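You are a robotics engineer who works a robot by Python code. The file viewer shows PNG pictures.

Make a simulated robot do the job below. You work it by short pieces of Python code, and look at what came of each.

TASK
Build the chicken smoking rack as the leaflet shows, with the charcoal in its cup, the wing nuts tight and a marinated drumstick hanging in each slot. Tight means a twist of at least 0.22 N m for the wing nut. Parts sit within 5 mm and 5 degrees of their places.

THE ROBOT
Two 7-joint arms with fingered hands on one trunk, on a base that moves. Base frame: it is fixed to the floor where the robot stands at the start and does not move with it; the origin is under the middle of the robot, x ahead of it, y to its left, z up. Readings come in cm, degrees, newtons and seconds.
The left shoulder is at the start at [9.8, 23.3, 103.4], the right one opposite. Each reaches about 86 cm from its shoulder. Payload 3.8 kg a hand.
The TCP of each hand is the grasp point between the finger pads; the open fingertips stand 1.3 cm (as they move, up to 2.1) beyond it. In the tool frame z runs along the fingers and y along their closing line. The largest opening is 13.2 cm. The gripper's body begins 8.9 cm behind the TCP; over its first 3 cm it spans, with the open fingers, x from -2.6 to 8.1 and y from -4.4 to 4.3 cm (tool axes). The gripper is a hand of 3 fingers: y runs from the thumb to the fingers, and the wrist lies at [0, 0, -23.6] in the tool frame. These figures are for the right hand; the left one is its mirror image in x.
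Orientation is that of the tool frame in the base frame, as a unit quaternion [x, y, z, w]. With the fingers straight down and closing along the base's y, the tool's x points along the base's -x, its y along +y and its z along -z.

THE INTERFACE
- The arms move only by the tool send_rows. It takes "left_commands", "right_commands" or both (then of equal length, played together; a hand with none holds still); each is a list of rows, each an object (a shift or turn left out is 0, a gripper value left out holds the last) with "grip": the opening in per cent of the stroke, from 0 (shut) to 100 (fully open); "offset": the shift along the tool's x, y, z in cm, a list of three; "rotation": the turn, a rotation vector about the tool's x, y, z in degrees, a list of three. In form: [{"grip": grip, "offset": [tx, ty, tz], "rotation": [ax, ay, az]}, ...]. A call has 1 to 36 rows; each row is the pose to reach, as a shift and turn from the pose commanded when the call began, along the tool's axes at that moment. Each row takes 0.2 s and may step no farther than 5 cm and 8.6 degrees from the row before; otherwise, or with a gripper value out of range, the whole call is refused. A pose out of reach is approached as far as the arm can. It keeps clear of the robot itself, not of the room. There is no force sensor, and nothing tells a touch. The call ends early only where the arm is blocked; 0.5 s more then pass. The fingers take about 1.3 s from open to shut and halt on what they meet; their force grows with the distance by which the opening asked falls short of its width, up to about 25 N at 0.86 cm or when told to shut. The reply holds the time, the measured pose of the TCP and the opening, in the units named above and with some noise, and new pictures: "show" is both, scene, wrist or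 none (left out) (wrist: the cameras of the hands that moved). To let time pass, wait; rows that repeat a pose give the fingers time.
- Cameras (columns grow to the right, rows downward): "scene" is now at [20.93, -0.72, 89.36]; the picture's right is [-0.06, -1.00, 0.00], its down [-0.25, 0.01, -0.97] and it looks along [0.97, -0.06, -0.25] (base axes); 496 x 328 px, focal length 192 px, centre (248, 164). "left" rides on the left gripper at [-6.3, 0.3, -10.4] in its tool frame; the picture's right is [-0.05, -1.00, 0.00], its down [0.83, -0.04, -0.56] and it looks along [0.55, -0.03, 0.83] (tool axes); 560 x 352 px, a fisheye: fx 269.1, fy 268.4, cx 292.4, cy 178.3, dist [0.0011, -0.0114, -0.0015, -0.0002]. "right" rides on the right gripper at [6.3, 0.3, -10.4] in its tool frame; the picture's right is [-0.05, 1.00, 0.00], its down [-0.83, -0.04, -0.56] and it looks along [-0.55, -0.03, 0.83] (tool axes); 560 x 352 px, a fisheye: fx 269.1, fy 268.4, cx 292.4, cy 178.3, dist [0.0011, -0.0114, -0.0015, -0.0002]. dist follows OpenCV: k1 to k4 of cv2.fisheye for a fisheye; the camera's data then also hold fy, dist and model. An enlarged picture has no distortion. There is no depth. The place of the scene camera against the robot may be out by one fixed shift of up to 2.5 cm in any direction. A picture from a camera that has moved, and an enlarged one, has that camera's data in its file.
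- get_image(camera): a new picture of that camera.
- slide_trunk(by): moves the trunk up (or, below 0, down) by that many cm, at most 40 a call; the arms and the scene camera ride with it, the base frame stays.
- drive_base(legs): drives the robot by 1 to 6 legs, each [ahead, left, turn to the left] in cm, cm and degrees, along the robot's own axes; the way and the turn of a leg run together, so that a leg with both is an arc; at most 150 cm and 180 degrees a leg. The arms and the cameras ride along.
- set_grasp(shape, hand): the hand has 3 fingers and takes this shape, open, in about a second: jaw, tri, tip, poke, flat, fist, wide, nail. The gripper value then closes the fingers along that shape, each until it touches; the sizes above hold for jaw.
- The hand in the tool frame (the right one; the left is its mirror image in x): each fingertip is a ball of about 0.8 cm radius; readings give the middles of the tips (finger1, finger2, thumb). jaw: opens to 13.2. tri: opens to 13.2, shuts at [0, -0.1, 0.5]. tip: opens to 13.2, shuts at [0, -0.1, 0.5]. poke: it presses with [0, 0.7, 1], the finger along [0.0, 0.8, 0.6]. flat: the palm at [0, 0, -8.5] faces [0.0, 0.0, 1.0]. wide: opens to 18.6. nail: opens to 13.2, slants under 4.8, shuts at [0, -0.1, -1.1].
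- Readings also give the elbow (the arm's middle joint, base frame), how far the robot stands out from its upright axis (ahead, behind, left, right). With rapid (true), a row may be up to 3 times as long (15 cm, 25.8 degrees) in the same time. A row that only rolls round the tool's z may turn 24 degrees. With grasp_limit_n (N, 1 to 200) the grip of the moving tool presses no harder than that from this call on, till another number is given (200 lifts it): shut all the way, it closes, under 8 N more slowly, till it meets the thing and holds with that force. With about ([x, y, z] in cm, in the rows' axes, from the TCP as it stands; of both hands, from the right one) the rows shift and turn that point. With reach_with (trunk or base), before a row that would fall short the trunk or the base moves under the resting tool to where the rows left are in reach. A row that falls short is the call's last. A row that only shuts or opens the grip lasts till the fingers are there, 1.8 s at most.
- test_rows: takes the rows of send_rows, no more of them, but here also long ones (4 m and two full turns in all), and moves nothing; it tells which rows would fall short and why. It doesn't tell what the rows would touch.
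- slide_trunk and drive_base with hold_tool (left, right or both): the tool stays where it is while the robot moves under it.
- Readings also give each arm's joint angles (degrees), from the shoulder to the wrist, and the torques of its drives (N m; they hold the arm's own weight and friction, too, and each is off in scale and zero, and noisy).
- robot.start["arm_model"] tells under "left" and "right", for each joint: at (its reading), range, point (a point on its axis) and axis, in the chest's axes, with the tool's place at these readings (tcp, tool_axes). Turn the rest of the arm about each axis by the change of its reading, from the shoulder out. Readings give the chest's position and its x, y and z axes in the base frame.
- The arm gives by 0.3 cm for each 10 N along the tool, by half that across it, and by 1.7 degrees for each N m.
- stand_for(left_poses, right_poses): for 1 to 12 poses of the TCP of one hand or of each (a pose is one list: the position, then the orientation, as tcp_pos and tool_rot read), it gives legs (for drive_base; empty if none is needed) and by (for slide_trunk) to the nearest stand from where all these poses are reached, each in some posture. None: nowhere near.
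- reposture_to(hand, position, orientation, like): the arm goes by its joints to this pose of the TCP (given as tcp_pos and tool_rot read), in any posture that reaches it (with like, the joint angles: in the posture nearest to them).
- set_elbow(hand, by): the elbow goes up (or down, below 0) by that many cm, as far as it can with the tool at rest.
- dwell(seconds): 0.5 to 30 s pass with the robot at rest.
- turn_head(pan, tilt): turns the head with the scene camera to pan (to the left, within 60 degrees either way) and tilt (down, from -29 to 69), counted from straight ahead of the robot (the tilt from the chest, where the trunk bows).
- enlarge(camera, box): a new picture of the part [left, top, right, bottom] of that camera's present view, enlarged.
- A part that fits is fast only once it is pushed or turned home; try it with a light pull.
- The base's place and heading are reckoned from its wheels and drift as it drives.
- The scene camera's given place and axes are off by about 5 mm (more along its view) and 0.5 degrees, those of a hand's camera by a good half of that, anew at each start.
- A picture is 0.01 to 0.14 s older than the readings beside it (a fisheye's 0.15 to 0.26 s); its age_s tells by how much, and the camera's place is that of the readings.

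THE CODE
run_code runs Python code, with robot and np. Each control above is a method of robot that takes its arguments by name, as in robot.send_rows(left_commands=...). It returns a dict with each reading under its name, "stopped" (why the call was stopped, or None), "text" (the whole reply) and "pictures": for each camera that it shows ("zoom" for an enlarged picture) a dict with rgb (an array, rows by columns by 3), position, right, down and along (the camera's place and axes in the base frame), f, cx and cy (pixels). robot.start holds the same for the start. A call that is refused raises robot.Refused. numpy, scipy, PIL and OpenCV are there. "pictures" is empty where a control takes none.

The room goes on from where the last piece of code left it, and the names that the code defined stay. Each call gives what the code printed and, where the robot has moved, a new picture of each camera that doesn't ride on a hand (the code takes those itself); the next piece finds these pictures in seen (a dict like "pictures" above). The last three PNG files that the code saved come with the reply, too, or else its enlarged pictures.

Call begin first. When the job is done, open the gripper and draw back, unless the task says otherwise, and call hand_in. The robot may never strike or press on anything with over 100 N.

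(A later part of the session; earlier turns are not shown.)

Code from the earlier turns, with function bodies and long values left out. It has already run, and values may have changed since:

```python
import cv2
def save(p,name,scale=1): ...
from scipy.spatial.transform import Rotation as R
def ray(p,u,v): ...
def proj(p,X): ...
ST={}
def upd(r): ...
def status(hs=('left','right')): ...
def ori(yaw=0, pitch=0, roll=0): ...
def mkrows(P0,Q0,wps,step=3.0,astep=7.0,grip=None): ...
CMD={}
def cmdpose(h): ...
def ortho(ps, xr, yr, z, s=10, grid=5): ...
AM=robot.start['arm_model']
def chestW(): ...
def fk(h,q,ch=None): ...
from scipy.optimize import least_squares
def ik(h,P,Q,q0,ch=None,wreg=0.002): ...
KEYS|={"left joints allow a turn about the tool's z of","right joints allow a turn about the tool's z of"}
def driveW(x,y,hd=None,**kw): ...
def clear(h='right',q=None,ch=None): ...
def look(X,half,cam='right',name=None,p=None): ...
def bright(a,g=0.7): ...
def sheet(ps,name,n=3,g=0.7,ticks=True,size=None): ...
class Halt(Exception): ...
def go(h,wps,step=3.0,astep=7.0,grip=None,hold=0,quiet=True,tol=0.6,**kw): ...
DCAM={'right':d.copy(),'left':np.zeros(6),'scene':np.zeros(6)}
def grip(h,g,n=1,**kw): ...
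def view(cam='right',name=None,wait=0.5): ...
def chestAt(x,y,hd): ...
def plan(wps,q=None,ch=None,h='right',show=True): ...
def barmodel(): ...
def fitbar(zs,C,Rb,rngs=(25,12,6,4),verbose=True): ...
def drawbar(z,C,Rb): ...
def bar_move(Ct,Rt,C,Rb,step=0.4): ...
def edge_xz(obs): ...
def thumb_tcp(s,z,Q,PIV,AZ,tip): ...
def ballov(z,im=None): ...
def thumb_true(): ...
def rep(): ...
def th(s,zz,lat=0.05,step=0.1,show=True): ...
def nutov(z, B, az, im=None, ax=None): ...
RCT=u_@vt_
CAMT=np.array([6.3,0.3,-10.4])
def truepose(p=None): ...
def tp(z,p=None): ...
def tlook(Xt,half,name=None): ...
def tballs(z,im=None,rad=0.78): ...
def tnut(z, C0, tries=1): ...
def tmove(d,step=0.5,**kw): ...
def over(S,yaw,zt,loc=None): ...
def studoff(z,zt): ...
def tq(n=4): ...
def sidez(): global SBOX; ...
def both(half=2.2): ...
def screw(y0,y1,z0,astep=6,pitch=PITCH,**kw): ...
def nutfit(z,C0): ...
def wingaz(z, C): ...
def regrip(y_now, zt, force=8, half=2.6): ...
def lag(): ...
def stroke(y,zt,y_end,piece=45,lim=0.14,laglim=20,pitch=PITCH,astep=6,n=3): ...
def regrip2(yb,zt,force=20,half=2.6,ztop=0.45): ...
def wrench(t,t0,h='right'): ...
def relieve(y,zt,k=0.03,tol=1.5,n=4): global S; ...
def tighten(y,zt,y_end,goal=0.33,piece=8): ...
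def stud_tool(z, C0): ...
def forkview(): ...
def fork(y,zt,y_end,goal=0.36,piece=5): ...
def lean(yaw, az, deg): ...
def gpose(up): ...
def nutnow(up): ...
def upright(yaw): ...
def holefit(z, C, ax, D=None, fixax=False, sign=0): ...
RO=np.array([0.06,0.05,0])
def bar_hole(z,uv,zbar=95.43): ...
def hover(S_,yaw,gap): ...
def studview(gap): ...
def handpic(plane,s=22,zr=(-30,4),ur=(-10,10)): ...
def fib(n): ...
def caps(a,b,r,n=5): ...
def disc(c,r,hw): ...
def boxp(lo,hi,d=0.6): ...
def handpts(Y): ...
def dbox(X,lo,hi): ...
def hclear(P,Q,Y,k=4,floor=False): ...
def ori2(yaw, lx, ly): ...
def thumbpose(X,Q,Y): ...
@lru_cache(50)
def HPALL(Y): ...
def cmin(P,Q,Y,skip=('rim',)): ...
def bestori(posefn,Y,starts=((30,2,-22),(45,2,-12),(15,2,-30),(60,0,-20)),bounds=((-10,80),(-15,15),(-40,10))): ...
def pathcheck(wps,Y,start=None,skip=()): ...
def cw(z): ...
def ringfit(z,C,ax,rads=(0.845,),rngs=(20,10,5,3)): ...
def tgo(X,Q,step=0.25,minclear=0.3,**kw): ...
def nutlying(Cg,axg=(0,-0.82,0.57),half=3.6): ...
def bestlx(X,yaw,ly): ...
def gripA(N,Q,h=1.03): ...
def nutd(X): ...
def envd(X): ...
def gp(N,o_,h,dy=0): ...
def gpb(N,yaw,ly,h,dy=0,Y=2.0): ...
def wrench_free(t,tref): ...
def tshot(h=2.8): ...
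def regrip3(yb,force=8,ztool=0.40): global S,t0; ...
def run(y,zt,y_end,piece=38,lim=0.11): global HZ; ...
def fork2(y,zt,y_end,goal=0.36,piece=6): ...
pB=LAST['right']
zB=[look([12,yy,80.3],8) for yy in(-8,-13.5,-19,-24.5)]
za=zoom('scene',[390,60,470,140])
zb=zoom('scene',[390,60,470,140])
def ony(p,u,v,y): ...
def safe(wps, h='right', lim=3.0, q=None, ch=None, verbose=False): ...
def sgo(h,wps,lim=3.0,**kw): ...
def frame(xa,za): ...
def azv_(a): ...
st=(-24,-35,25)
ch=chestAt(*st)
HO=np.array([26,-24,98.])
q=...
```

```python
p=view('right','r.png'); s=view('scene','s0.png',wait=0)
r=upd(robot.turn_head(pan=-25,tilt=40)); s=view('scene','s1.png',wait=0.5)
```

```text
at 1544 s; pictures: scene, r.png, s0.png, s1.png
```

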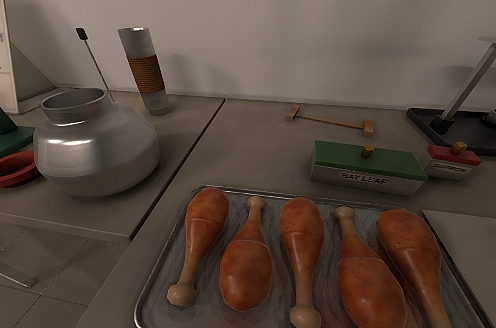

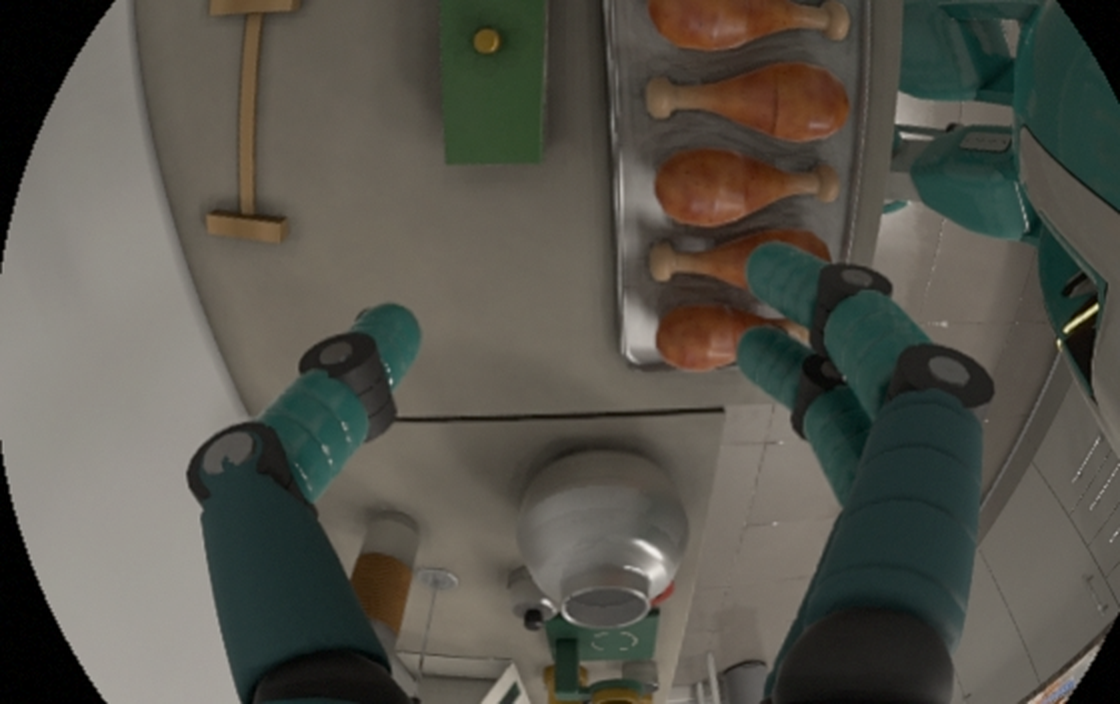

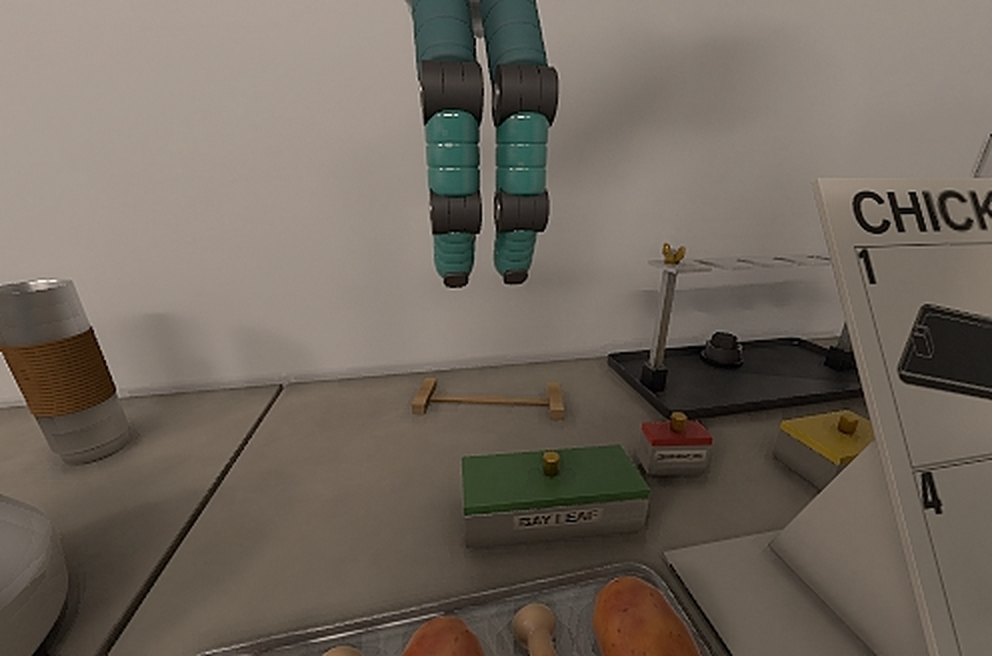

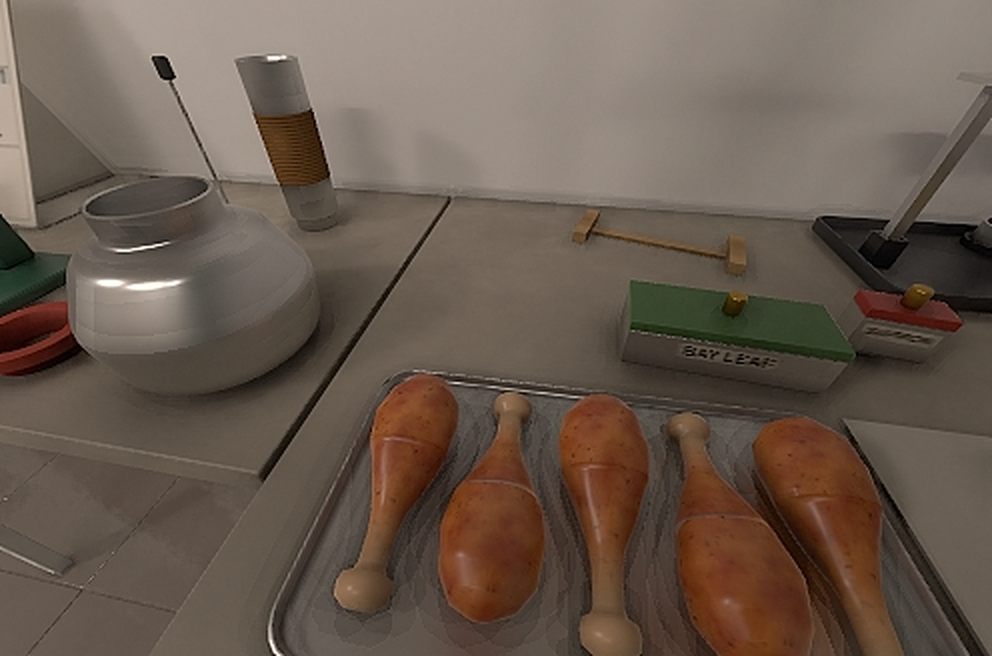

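```python
sgo('right',[((30,-22,110),ori(90))])
r=upd(robot.set_elbow(hand='right',by=-6)); status()
ch=chestAt(-24,-35,25)
qr=np.array(ST['right_joint angles']); ql=np.array(ST['left_joint angles'])
print('right at new stand', fk('right',qr,ch)[0], clear('right',qr,ch))
print('left at new stand', fk('left',ql,ch)[0], fk('left',ql,ch)[2][3])
print('right:')
q=plan([((34,-36,108),ori(90)),((34,-36,108),ori(0)),((34,-36,108),ori(-90)),((26,-24,108),ori(-90)),((26,-24,102),ori(-90)),((26,-24,108),ori(-90)),((36,-45,105),ori(-90)),((37,-53,97),ori(-90)),((45,-53,97),ori(-90)),((37,-76,97),ori(-90)),((45,-76,97),ori(-90))],qr,ch)
print('left:')
q=plan([((-5,10,108),ori(0,20)),((12,-8,100),ori(0)),((15.4,-8.4,81),ori(0,8)),((15.4,-8.4,98),ori(0,8)),((20,-16,98),ori(0,50)),((26,-24,98),ori(-45,90))],ql,ch,'left')
```

```text
t 1547.4 base [-18.67 -22.84] 34.0 chest [-18.9  -23.35 117.03] trunk [-46.8, 1.3]
left [-29.58  28.19 109.99] x [ 0.49 -0.72  0.5 ] y [-0.83 -0.56 -0.  ] z [ 0.28 -0.41 -0.87] w 13.19 jaw
   q [85.8, 140.1, -81.4, 106.7, -37.7, 94.6, -13.2] elbow [-54.21  13.91 130.81] tq [-1.14, 2.64, 5.86, -2.62, 0.36, 0.31, 0.14]
right [ 29.87 -22.12 109.98] x [ 0. -1.  0.] y [-1. -0.  0.] z [-0. -0. -1.] w 7.72 jaw
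   q [117.4, 83.7, -85.6, 112.0, 114.3, -92.1, -93.2] elbow [ 25.62 -51.67 131.19] tq [11.73, 1.32, 5.73, -1.94, -0.02, -0.13, 0.04]
right at new stand [ 23.98 -41.94 110.02] [20.63 22.61  3.44 13.64]
left at new stand [-26.98  16.99 110.06] [-53.43   6.82 130.73]
right:
[ 34 -36 108] q [ 113.   67.  -87.   85.  110.  -92. -114.] err 0.0 clr [18.4 20.8  5.7 14.4] elbow [ 19.3 -61.9 129.8] wrist [ 34.  -36.  131.6]
[ 34 -36 108] q [118.  67. -96.  85. 114. -88. -26.] err 0.0 clr [18.6 21.1 11.6 13.8] elbow [ 18.6 -61.6 131.6] wrist [ 34.  -36.  131.6]
[ 34 -36 108] q [ 125.   66. -106.   84.  119.  -83.   62.] err 0.0 clr [20.  22.9 11.6 13.9] elbow [ 17.7 -61.  133.7] wrist [ 34.  -36.  131.6]
[ 26 -24 108] q [ 128.   51. -104.   86.  122.  -80.   78.] err 0.0 clr [21.6 24.3  8.8 18.4] elbow [ 17.5 -52.5 135.2] wrist [ 26.  -24.  131.6]
[ 26 -24 102] q [ 124.   50. -106.   90.  118.  -73.   81.] err 0.0 clr [20.6 19.6  9.3 17.9] elbow [ 18.7 -52.1 132.9] wrist [ 26.  -24.  125.6]
[ 26 -24 108] q [ 128.   51. -104.   86.  122.  -80.   78.] err 0.0 clr [21.4 22.   9.3 19.2] elbow [ 17.5 -52.5 135.2] wrist [ 26.  -24.  131.6]
[ 36 -45 105] q [ 122.   78. -109.   89.  115.  -81.   54.] err 0.0 clr [20.7 22.3  7.8 16. ] elbow [ 16.4 -67.3 132.1] wrist [ 36.  -45.  128.6]
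[ 37 -53  97] q [ 114.   85. -113.   92.  110.  -72.   46.] err 0.0 clr [19.  17.3 13.5 15.9] elbow [ 15.3 -71.8 129. ] wrist [ 37.  -53.  120.6]
[ 45 -53  97] q [ 108.   73. -111.   65.  117.  -75.   32.] err 0.0 clr [16.4 17.4 18.2 19.9] elbow [ 18.9 -66.1 126.9] wrist [ 45.  -53.  120.6]
[ 37 -76  97] q [ 107.  105. -114.   78.  111.  -75.   13.] err 0.0 clr [17.2 15.4 14.2 15.9] elbow [  8.1 -80.1 127.2] wrist [ 37.  -76.  120.6]
[ 45 -76  97] q [  98.   87. -112.   47.  122.  -79.   -0.] err 0.0 clr [15.5 15.4 18.2 19.9] elbow [ 15.5 -73.3 125. ] wrist [ 45.  -76.  120.6]
left:
[ -5  10 108] q [ 98. 114. -71. 132. -72.  71. -72.] err 0.0 clr [49.1 56.5 45.9 49.4] elbow [-42.3  16.  128.7] wrist [-13.1  10.  130.2]
[ 12  -8 100] q [105.  53. -79. 104. -79.  86. -42.] err 0.0 clr [49.  29.6 23.2 25.1] elbow [-10.1  12.1 125.3] wrist [ 12.   -8.  123.6]
[15.4 -8.4 81. ] q [  88.   44.  -89.   99. -104.   66.  -38.] err 0.0 clr [46.9 23.1 22.6 24.4] elbow [ -8.2  11.1 114.7] wrist [ 12.1  -8.4 104.4]
[15.4 -8.4 98. ] q [103.  52. -80. 104. -87.  79. -40.] err 0.0 clr [47.6 23.6 22.6 24.2] elbow [ -9.6  12.  123.9] wrist [ 12.1  -8.4 121.4]
[ 20 -16  98] q [  91.   47.  -80.  127. -147.   74.   -4.] err 0.0 clr [47.7 22.4 15.  17.3] elbow [ -8.6  11.7 117.2] wrist [  1.9 -16.  113.2]
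[ 26 -24  98] q [  60.   39.  -63.   99. -163.   -4.  -47.] err 0.0 clr [46.2 23.4 10.7 15.9] elbow [-14.4  10.6 101.2] wrist [ 9.3 -7.3 98. ]
at 1547 s; pictures: scene
```

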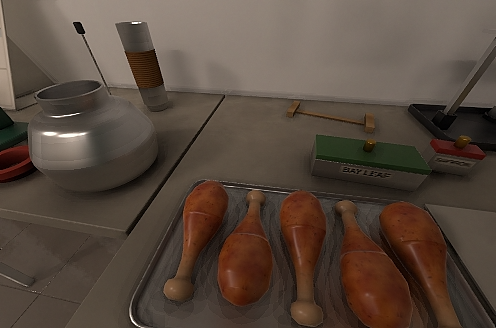

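```python
driveW(-24,-35,25); status()
print(clear('right'))
r=upd(robot.turn_head(pan=-15,tilt=20))
```

```text
t 1550.1 base [-23.75 -34.92] 25.1 chest [-23.71 -35.12 116.86] trunk [-46.5, 1.7]
left [-26.62  17.38 109.91] x [ 0.37 -0.78  0.5 ] y [-0.9  -0.43  0.  ] z [ 0.21 -0.45 -0.86] w 13.19 jaw
   q [85.8, 140.2, -81.3, 106.7, -37.6, 94.6, -13.2] elbow [-52.88   6.93 130.51] tq [-1.43, 2.48, 5.74, -2.98, 0.27, 0.23, 0.2]
right [ 24.45 -41.4  109.98] x [-0.16 -0.99 -0.  ] y [-0.99  0.16  0.  ] z [-0.  0. -1.] w 7.72 jaw
   q [117.5, 83.8, -85.6, 112.0, 114.3, -92.1, -93.2] elbow [ 15.57 -69.93 131.48] tq [11.91, 0.75, 5.2, -1.94, 0.0, -0.15, 0.02]
[20.19 22.37  3.8  13.69]
at 1551 s; pictures: scene
```

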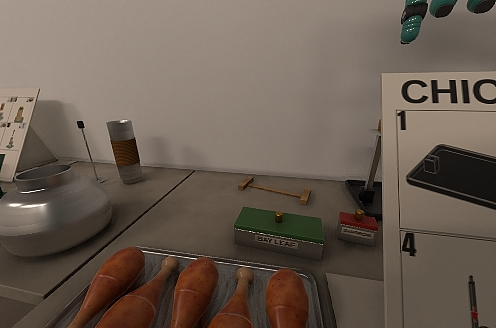

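```python
sgo('right',[((34,-41,110),ori(81)),((36,-41,110),ori(0)),((36,-41,110),ori(-90)),((38,-52,105),ori(-90))],lim=3.0)
status(['right'])
p=view('right','r.png')
```

```text
t 1558.7 base [-23.76 -34.94] 25.1 chest [-23.77 -35.32 117.09] trunk [-46.5, 1.7]
right [ 38.11 -52.01 104.91] x [-0.  1. -0.] y [1. 0. 0.] z [ 0. -0. -1.] w 7.72 jaw
   q [117.1, 85.8, -104.9, 87.0, 111.5, -84.6, 45.5] elbow [ 15.57 -71.41 130.53] tq [13.1, 0.1, 5.19, -2.14, -0.09, -0.14, 0.05]
at 1559 s; pictures: scene, r.png
```

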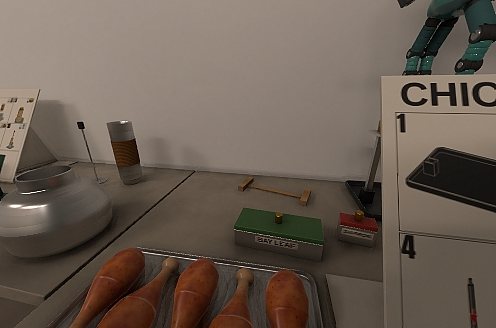

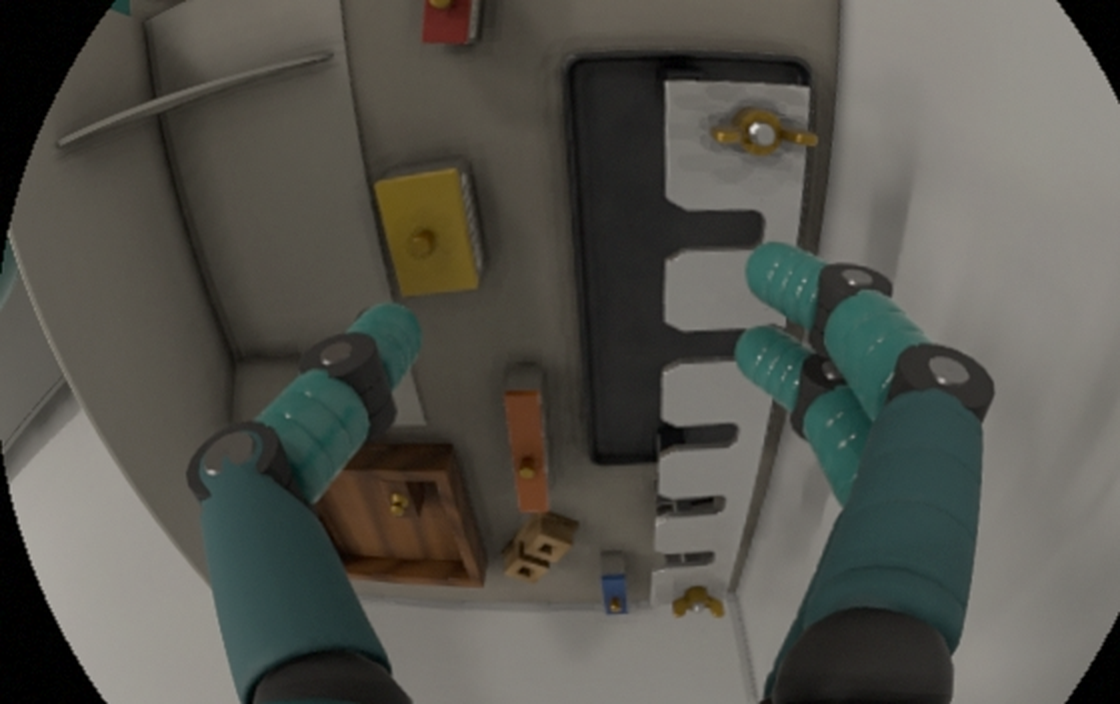

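```python
grip('right',100)
C0=np.array([44.85,-64.3,95.5]); ZB=[]
for P in [(41,-54,103),(41,-66,103),(41,-77,103)]:
    sgo('right',[(P,ori(-90))],hold=1); view('right')
    for dy in (4,-5):
        z=look((44,P[1]+dy,95.5),6.0)
        ZB.append(cw(z))
sheet([drawbar(z,C0,R.identity()) for z in ZB],'s.png',3,1.0,size=450)
```

```text
at 1566 s; pictures: scene, s.png
```

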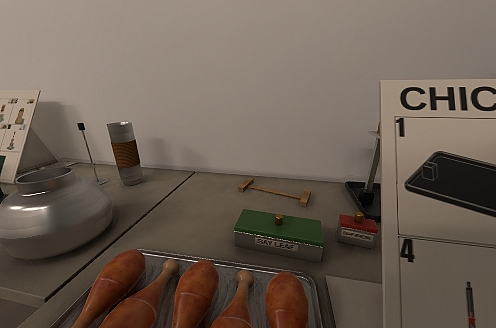

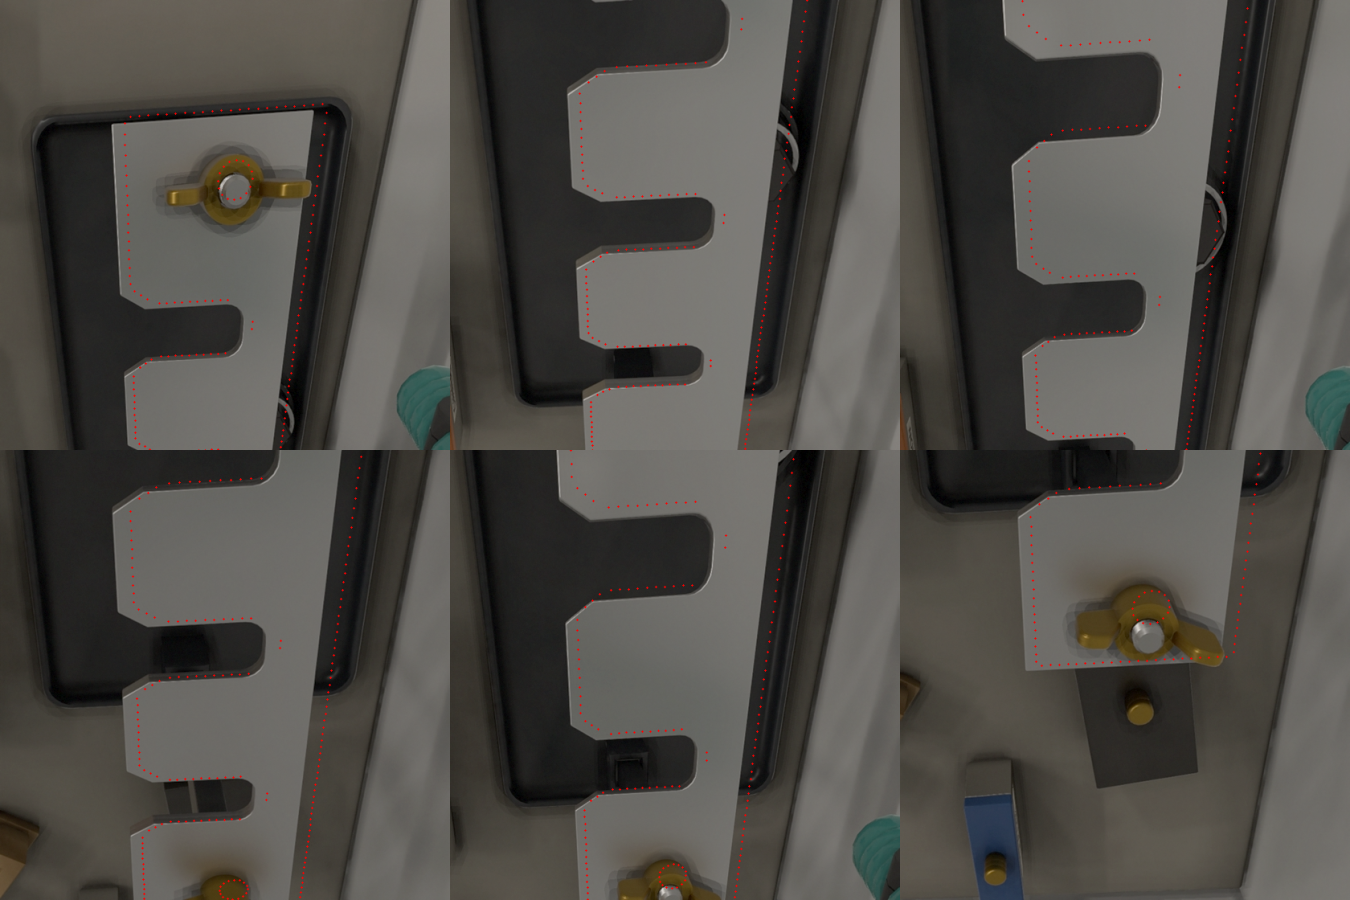

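```python
CB,RB=fitbar(ZB,C0+[-0.35,-0.2,0],R.identity(),rngs=(14,8,5,4))
for i in range(3): fitbar(ZB[2*i:2*i+2],CB,RB,rngs=(8,5,4))
sheet([drawbar(z,CB,RB) for z in ZB],'s.png',3,1.0,size=450)
```

```text
n 425 med 1.05 in1.5 0.58 C [ 44.55 -64.49  95.35] rot [-0.17  0.71 -0.13] holes [ 44.59 -48.99  95.31] [ 44.51 -79.99  95.4 ]
n 227 med 0.27 in1.5 0.99 C [ 44.58 -64.43  95.42] rot [ 0.36 -0.16  0.34] holes [ 44.49 -48.93  95.52] [ 44.67 -79.93  95.33]
n 222 med 0.32 in1.5 1.0 C [ 44.38 -64.49  95.41] rot [ 0.25 -0.74  0.33] holes [ 44.29 -48.99  95.47] [ 44.47 -79.99  95.34]
n 153 med 0.28 in1.5 0.98 C [ 44.49 -64.49  95.37] rot [-0.16 -0.13  0.14] holes [ 44.45 -48.99  95.33] [ 44.53 -79.99  95.42]
at 1566 s; pictures: s.png
```

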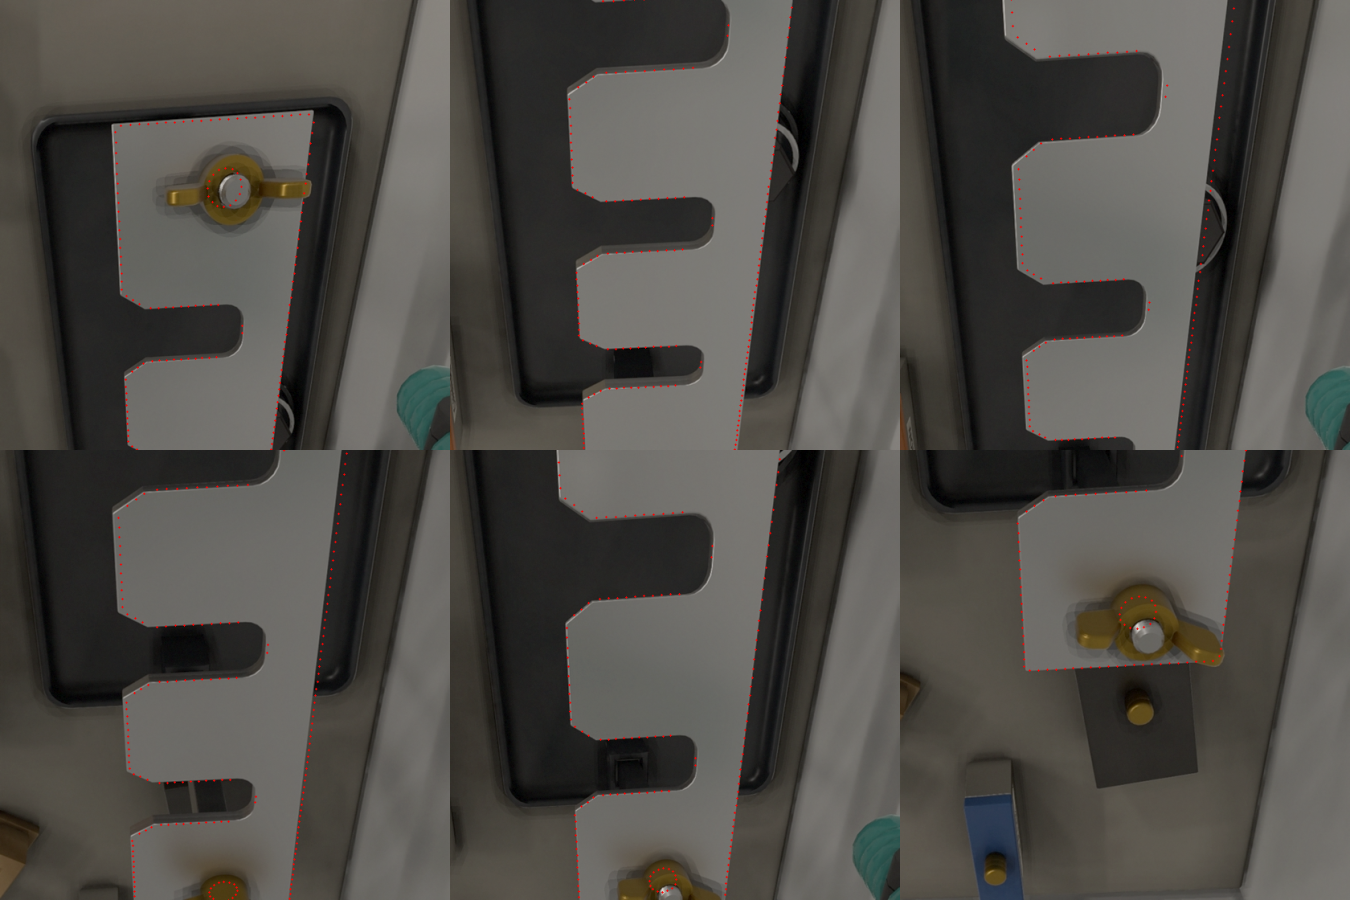

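```python
CB=np.array([44.48,-64.47,95.40]); RB=R.from_euler('z',0.2,degrees=True)
sgo('right',[((40,-70,106),ori(-90)),((36,-44,107),ori(-90)),((28,-26,106),ori(-110))],step=4)
safe([((20,-20,102),ori(-135))],verbose=True)
sgo('right',[((20,-20,102),ori(-135))],hold=1)
p=view('right','r.png'); status(['right'])
```

```text
[ 20 -20 102] [122.  45. -99.  95. 115. -74. 138.] [20.3 19.7 11.1 19.3] elbow [ 18.9 -49.1 132.6]
t 1570.8 base [-23.76 -34.94] 25.1 chest [-24.04 -35.26 117.22] trunk [-46.8, 1.3]
right [ 19.97 -19.86 101.97] x [ 0.7   0.71 -0.  ] y [ 0.71 -0.7   0.  ] z [ 0. -0. -1.] w 13.19 jaw
   q [121.7, 45.0, -99.0, 94.7, 115.0, -74.1, 137.8] elbow [ 18.8  -49.11 132.61] tq [16.02, 4.83, 4.86, -2.52, -0.05, -0.04, 0.0]
at 1571 s; pictures: scene, r.png
```

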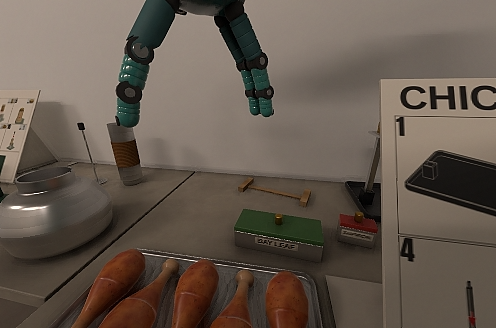

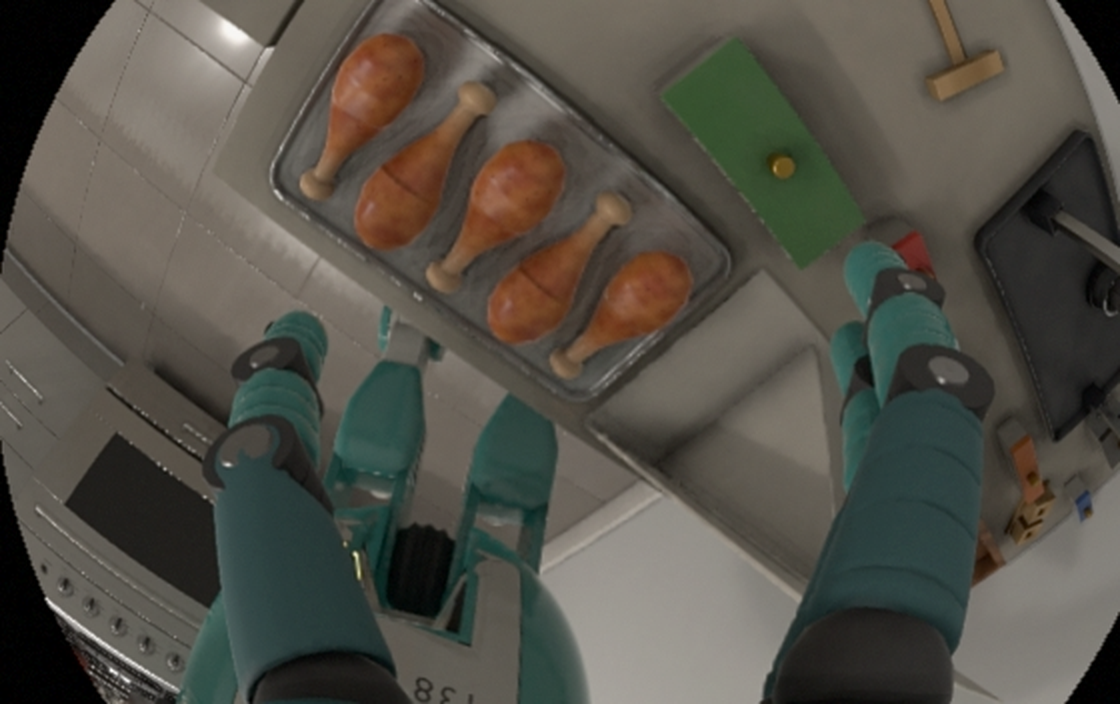

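```python
DY=[-8.4,-13.9,-19.3,-24.7,-30.3]
ZD=[[] for _ in DY]; PD=[]
def shots():
    p=view('right'); PD.append(p)
    for i,y in enumerate(DY): ZD[i].append(look((12.4,y,80.5),8.0))
shots()
sgo('right',[((16,-12,94),ori(-135))],hold=1); shots()
sgo('right',[((24,-25,94),ori(-150))],hold=1); shots()
sheet([ZD[i][k] for k in range(3) for i in range(5)],'s.png',5,0.8,size=300)
```

```text
at 1575 s; pictures: scene, s.png
```

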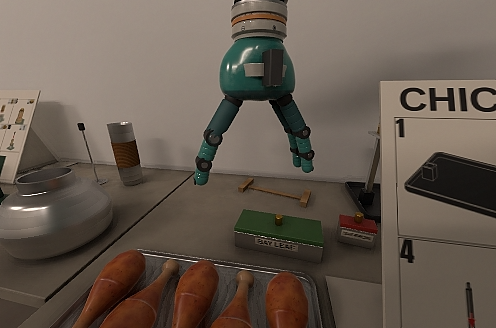

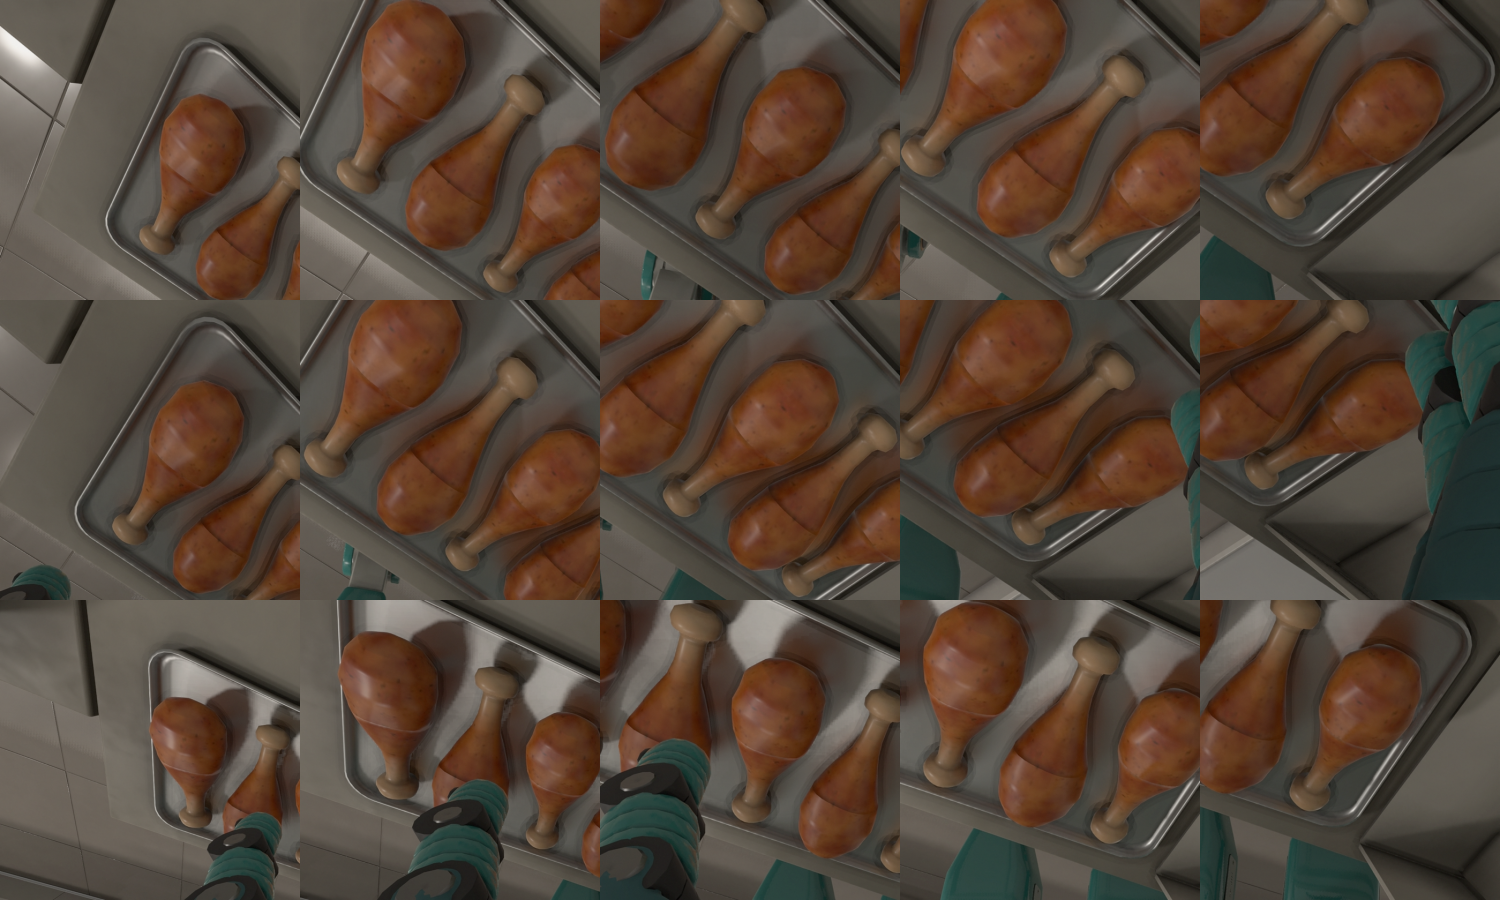

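```python
from scipy.interpolate import PchipInterpolator
from scipy.ndimage import map_coordinates, gaussian_filter
PS=np.array([0,0.1,0.35,0.85,1.3,1.55,1.75,3.0,3.8,4.5,5.5,6.5,7.5,8.4,9.2,10.2,11.2,12.0,12.45,12.6])
PR=np.array([0,0.6,1.02,1.275,1.08,0.78,0.71,0.71,0.825,0.98,1.35,1.75,2.15,2.40,2.475,2.38,2.0,1.35,0.7,0])
def prof(PRv=None):
    f=PchipInterpolator(PS,PR if PRv is None else PRv); return f,f.derivative()
SS=np.r_[np.linspace(0.03,1.35,16),np.linspace(2.0,11.5,36),np.linspace(11.6,12.57,10)]
def contour(O,K,a,PRv=None,ss=SS):
    f,df=prof(PRv); r=f(ss); dr=df(ss); c=K+ss[:,None]*a
    d=c-O; da=d@a; dp=d-da[:,None]*a; L=np.linalg.norm(dp,axis=1); e1=dp/L[:,None]; e2=np.cross(a,e1)
    cs=(dr*da-r)/L; ok=np.abs(cs)<1; cs=np.clip(cs,-1,1); sn=np.sqrt(1-cs**2)
    out=[];ns=[]
    for sg in(1,-1):
        u=cs[:,None]*e1+sg*sn[:,None]*e2; n=u-dr[:,None]*a; n/=np.linalg.norm(n,axis=1)[:,None]
        out.append(c+r[:,None]*u); ns.append(n)
    return np.concatenate(out),np.concatenate(ns),np.r_[ok,ok],np.r_[ss,ss]
def inside(X,K,a,PRv=None,m=0.0):
    f,_=prof(PRv); s=(X-K)@a; rr=np.linalg.norm(X-K-s[...,None]*a,axis=-1)
    return (s>0)&(s<12.6)&(rr<f(np.clip(s,0,12.6))+m)
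def truesil(O,X,K,a,m=-0.04):
    # keeps the contour points whose line of sight meets no other part of the body
    dv=X-O; dv/=np.linalg.norm(dv,axis=1)[:,None]; t=np.r_[np.arange(-12,-0.6,0.25),np.arange(0.75,12,0.25)]
    return ~inside(X[:,None]+t[None,:,None]*dv[:,None],K,a,m=m).any(1)
def feat(z):
    if 'ft' not in z:
        c=gaussian_filter(z['rgb'].astype(float),(1.2,1.2,0)); z['ft']=(c[...,0]-c[...,2])/(c.sum(-1)+30); z['teal']=((c[...,1]-c[...,0])>6).astype(float); z['lum']=c.mean(-1)
    return z['ft']
def dedges(z,K,a,rng,smax=13,smin=-1,others=()):
    O=z['position']; X,N,ok,s=contour(O,K,a); ok=ok&truesil(O,X,K,a)&(s<=smax)&(s>=smin)&((X-O)@z['along']>1)
    for K2,a2 in others: ok&=truesil(O,X,K2,a2,m=0.3)
    uv=proj(z,X); n=proj(z,X+0.02*N)-uv; n/=np.linalg.norm(n,axis=1)[:,None]+1e-9
    H,Wd=z['rgb'].shape[:2]; ft=feat(z); t=np.arange(-rng-3,rng+3.01,0.5); pts=uv[:,None]+t[None,:,None]*n[:,None]
    ok&=(pts.min((1,2))>1)&(pts[...,0].max(1)<Wd-1)&(pts[...,1].max(1)<H-1)
    co=[pts[...,1]-.5,pts[...,0]-.5]; v=map_coordinates(ft,co,order=1,mode='nearest'); tl=map_coordinates(z['teal'],co,order=1,mode='nearest')
    g=v[:,:-12]-v[:,12:]; g1=v[:,4:-8]-v[:,8:-4]; sc=g+2*g1; j=sc.argmax(1); i=np.arange(len(j))
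    ok&=(g[i,j]>0.035)&(j>0)&(j<sc.shape[1]-1)&(tl[:,:len(t)//2+1].max(1)<0.3)&(v[i,j]>0.09)
    return ok,uv+t[6:-6][j][:,None]*n,n
def axv(az,el): return np.array([np.cos(np.radians(el))*np.cos(np.radians(az)),np.cos(np.radians(el))*np.sin(np.radians(az)),np.sin(np.radians(el))])
def fitdrum(zs,K,a,rngs=(22,12,6,4),verbose=True,smax=13,smin=-1,others=(),prior=None):
    zs=[z for z in zs if z is not None]; K=np.array(K,float); a=np.array(a,float); a/=np.linalg.norm(a); K0,a0=K.copy(),a.copy()
    for rng in rngs:
        data=[(z,)+dedges(z,K,a,rng,smax,smin,others) for z in zs]
        e1=np.cross(a,[0.3,0.5,0.81]); e1/=np.linalg.norm(e1); e2=np.cross(a,e1)
        def un(x):
            an=a+np.radians(x[3])*e1+np.radians(x[4])*e2; return K+x[:3],an/np.linalg.norm(an)
        def f(x):
            Kn,an=un(x); r=[np.sum((proj(z,contour(z['position'],Kn,an)[0][ok])-e[ok])*n[ok],1) for z,ok,e,n in data]
            return np.concatenate(r+[0.3*(Kn-K0),0.05*np.degrees(an-a0)])
        s=least_squares(f,np.zeros(5),loss='cauchy',f_scale=max(1.5,rng/5)); K,a=un(s.x)
    res=s.fun[:-6]
    if verbose: print('n',len(res),'med',np.median(np.abs(res)).round(2),'mean',res.mean().round(2),'K',K,'a',a.round(3),'meat',K+9.2*a)
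    return K,a
def drawdrum(z,K,a,im=None):
    im=bright(z['rgb'],0.7).copy() if im is None else im; X,N,ok,s=contour(z['position'],K,a); ok&=truesil(z['position'],X,K,a)
    for u,v in proj(z,X[ok]):
        if abs(u)<3000 and abs(v)<3000: cv2.circle(im,(int(round(u-.5)),int(round(v-.5))),1,(0,255,0),-1)
    return im
DR=[]
for i,y in enumerate(DY):
    near=i%2==0
    K=np.array([5.9 if near else 18.5,y,79.5]); a=axv(0 if near else 180,8)
    DR.append(fitdrum(ZD[i],K,a,rngs=(30,20,12,6,4)))
sheet([drawdrum(ZD[i][k],*DR[i]) for k in range(3) for i in range(5)],'s.png',5,1.0,size=320)
```

```text
n 277 med 1.25 mean 0.23 K [ 6.2  -8.09 79.64] a [0.99 0.01 0.1 ] meat [15.36 -8.   80.56]
n 232 med 1.53 mean -0.04 K [ 19.02 -13.43  79.66] a [-0.99 -0.02  0.1 ] meat [  9.86 -13.59  80.53]
n 219 med 1.54 mean 0.06 K [  6.39 -19.08  79.79] a [0.99 0.01 0.12] meat [ 15.53 -19.01  80.84]
n 211 med 1.25 mean 0.63 K [ 19.19 -24.33  79.86] a [-1.   -0.01  0.08] meat [ 10.02 -24.43  80.61]
n 175 med 1.4 mean 0.06 K [  6.55 -29.92  79.75] a [0.99 0.   0.13] meat [ 15.67 -29.89  80.96]
at 1575 s; pictures: s.png
```

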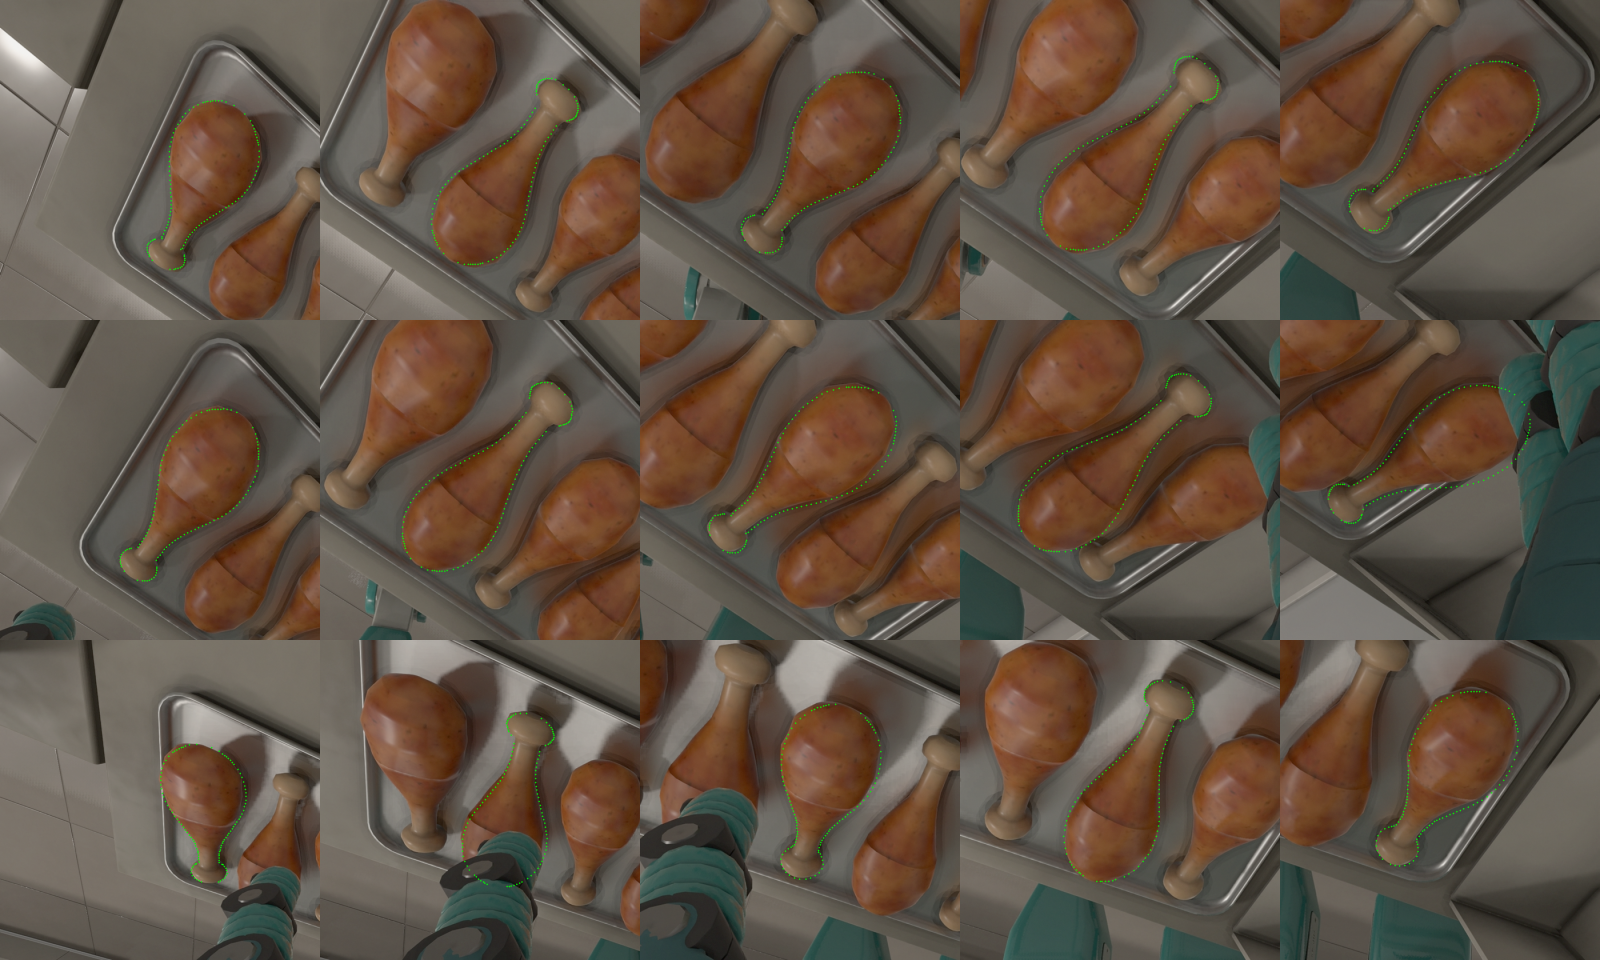

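```python
ims=[]
for zz in (78.6,79.2,79.8):
    row=[ortho([p],(2,24),(-37,-2),zz,s=14,grid=2) for p in PD]
    ims.append(np.hstack(row))
save(np.vstack(ims),'o.png')
sheet([drawdrum(ZD[1][1],*DR[1]),drawdrum(ZD[3][2],*DR[3])],'s.png',2,1.0)
```

```text
at 1575 s; pictures: o.png, s.png
```

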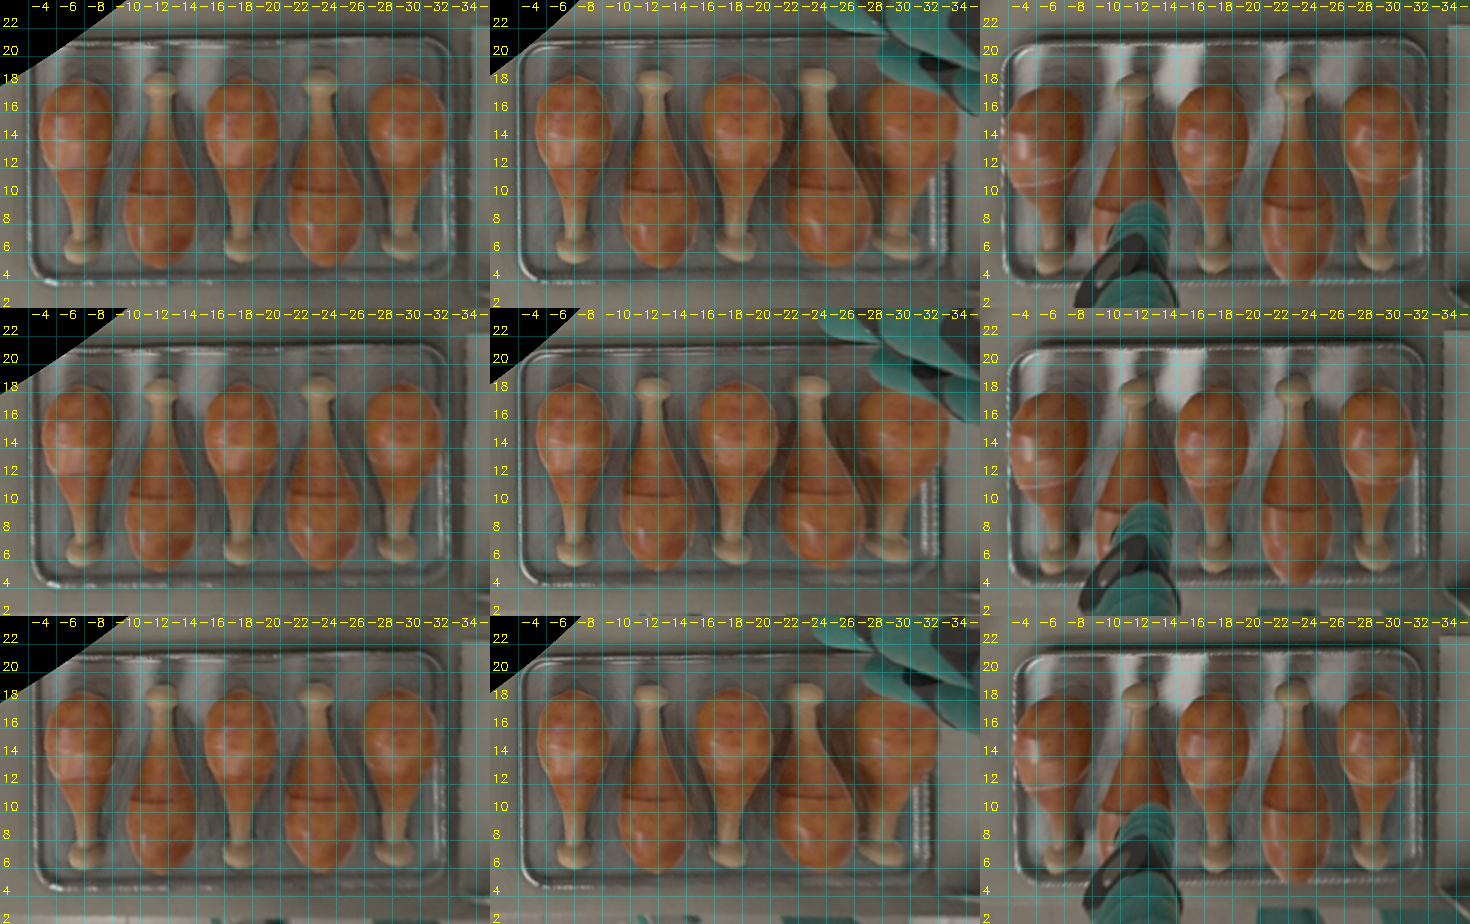

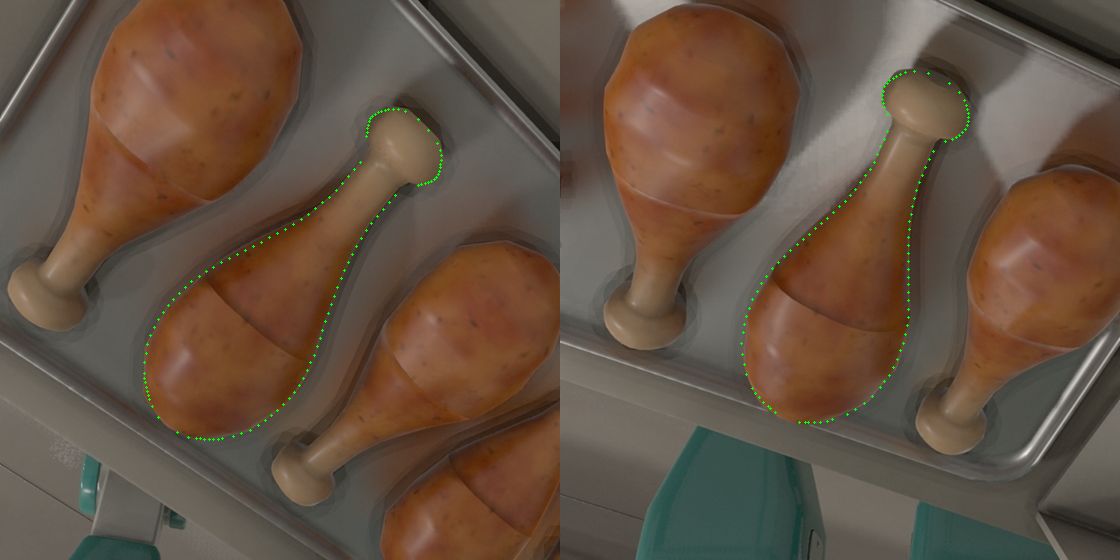

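```python
WAIT=(np.array([34.,-40,107]),ori(-90))
sgo('right',[((28,-27,104),ori(-120)),WAIT],step=4)
safe([((-5,10,108),ori(0,20)),((12,-8,100),ori(0))],'left',verbose=True)
sgo('left',[((-5,10,108),ori(0,20))],step=4)
sgo('left',[((12,-10,98),ori(0))],step=4,hold=1)
p=view('left','l.png'); status()
```

```text
[ -5  10 108] [ 98. 113. -72. 133. -72.  71. -72.] [49.1 56.5 45.9 49.4] elbow [-42.3  16.1 128.9]
[ 12  -8 100] [104.  53. -79. 105. -79.  85. -42.] [49.1 29.6 23.2 25.1] elbow [ -9.9  12.3 125.5]
t 1584.6 base [-23.76 -34.94] 25.1 chest [-24.3  -35.36 117.23] trunk [-46.8, 1.3]
left [11.75 -9.97 97.91] x [-1.  0. -0.] y [0. 1. 0.] z [ 0.  0. -1.] w 13.19 jaw
   q [102.4, 49.6, -80.0, 105.8, -81.4, 83.8, -38.1] elbow [ -8.86  11.61 124.33] tq [14.28, 3.53, 6.89, -1.03, -0.14, 0.02, 0.21]
right [ 33.95 -39.99 107.09] x [-0.  1. -0.] y [1. 0. 0.] z [ 0. -0. -1.] w 13.19 jaw
   q [117.2, 73.5, -98.2, 90.1, 112.8, -85.9, 62.1] elbow [ 17.96 -65.19 131.75] tq [14.36, 1.5, 5.51, -2.08, -0.08, 0.0, -0.02]
at 1585 s; pictures: scene, l.png
```

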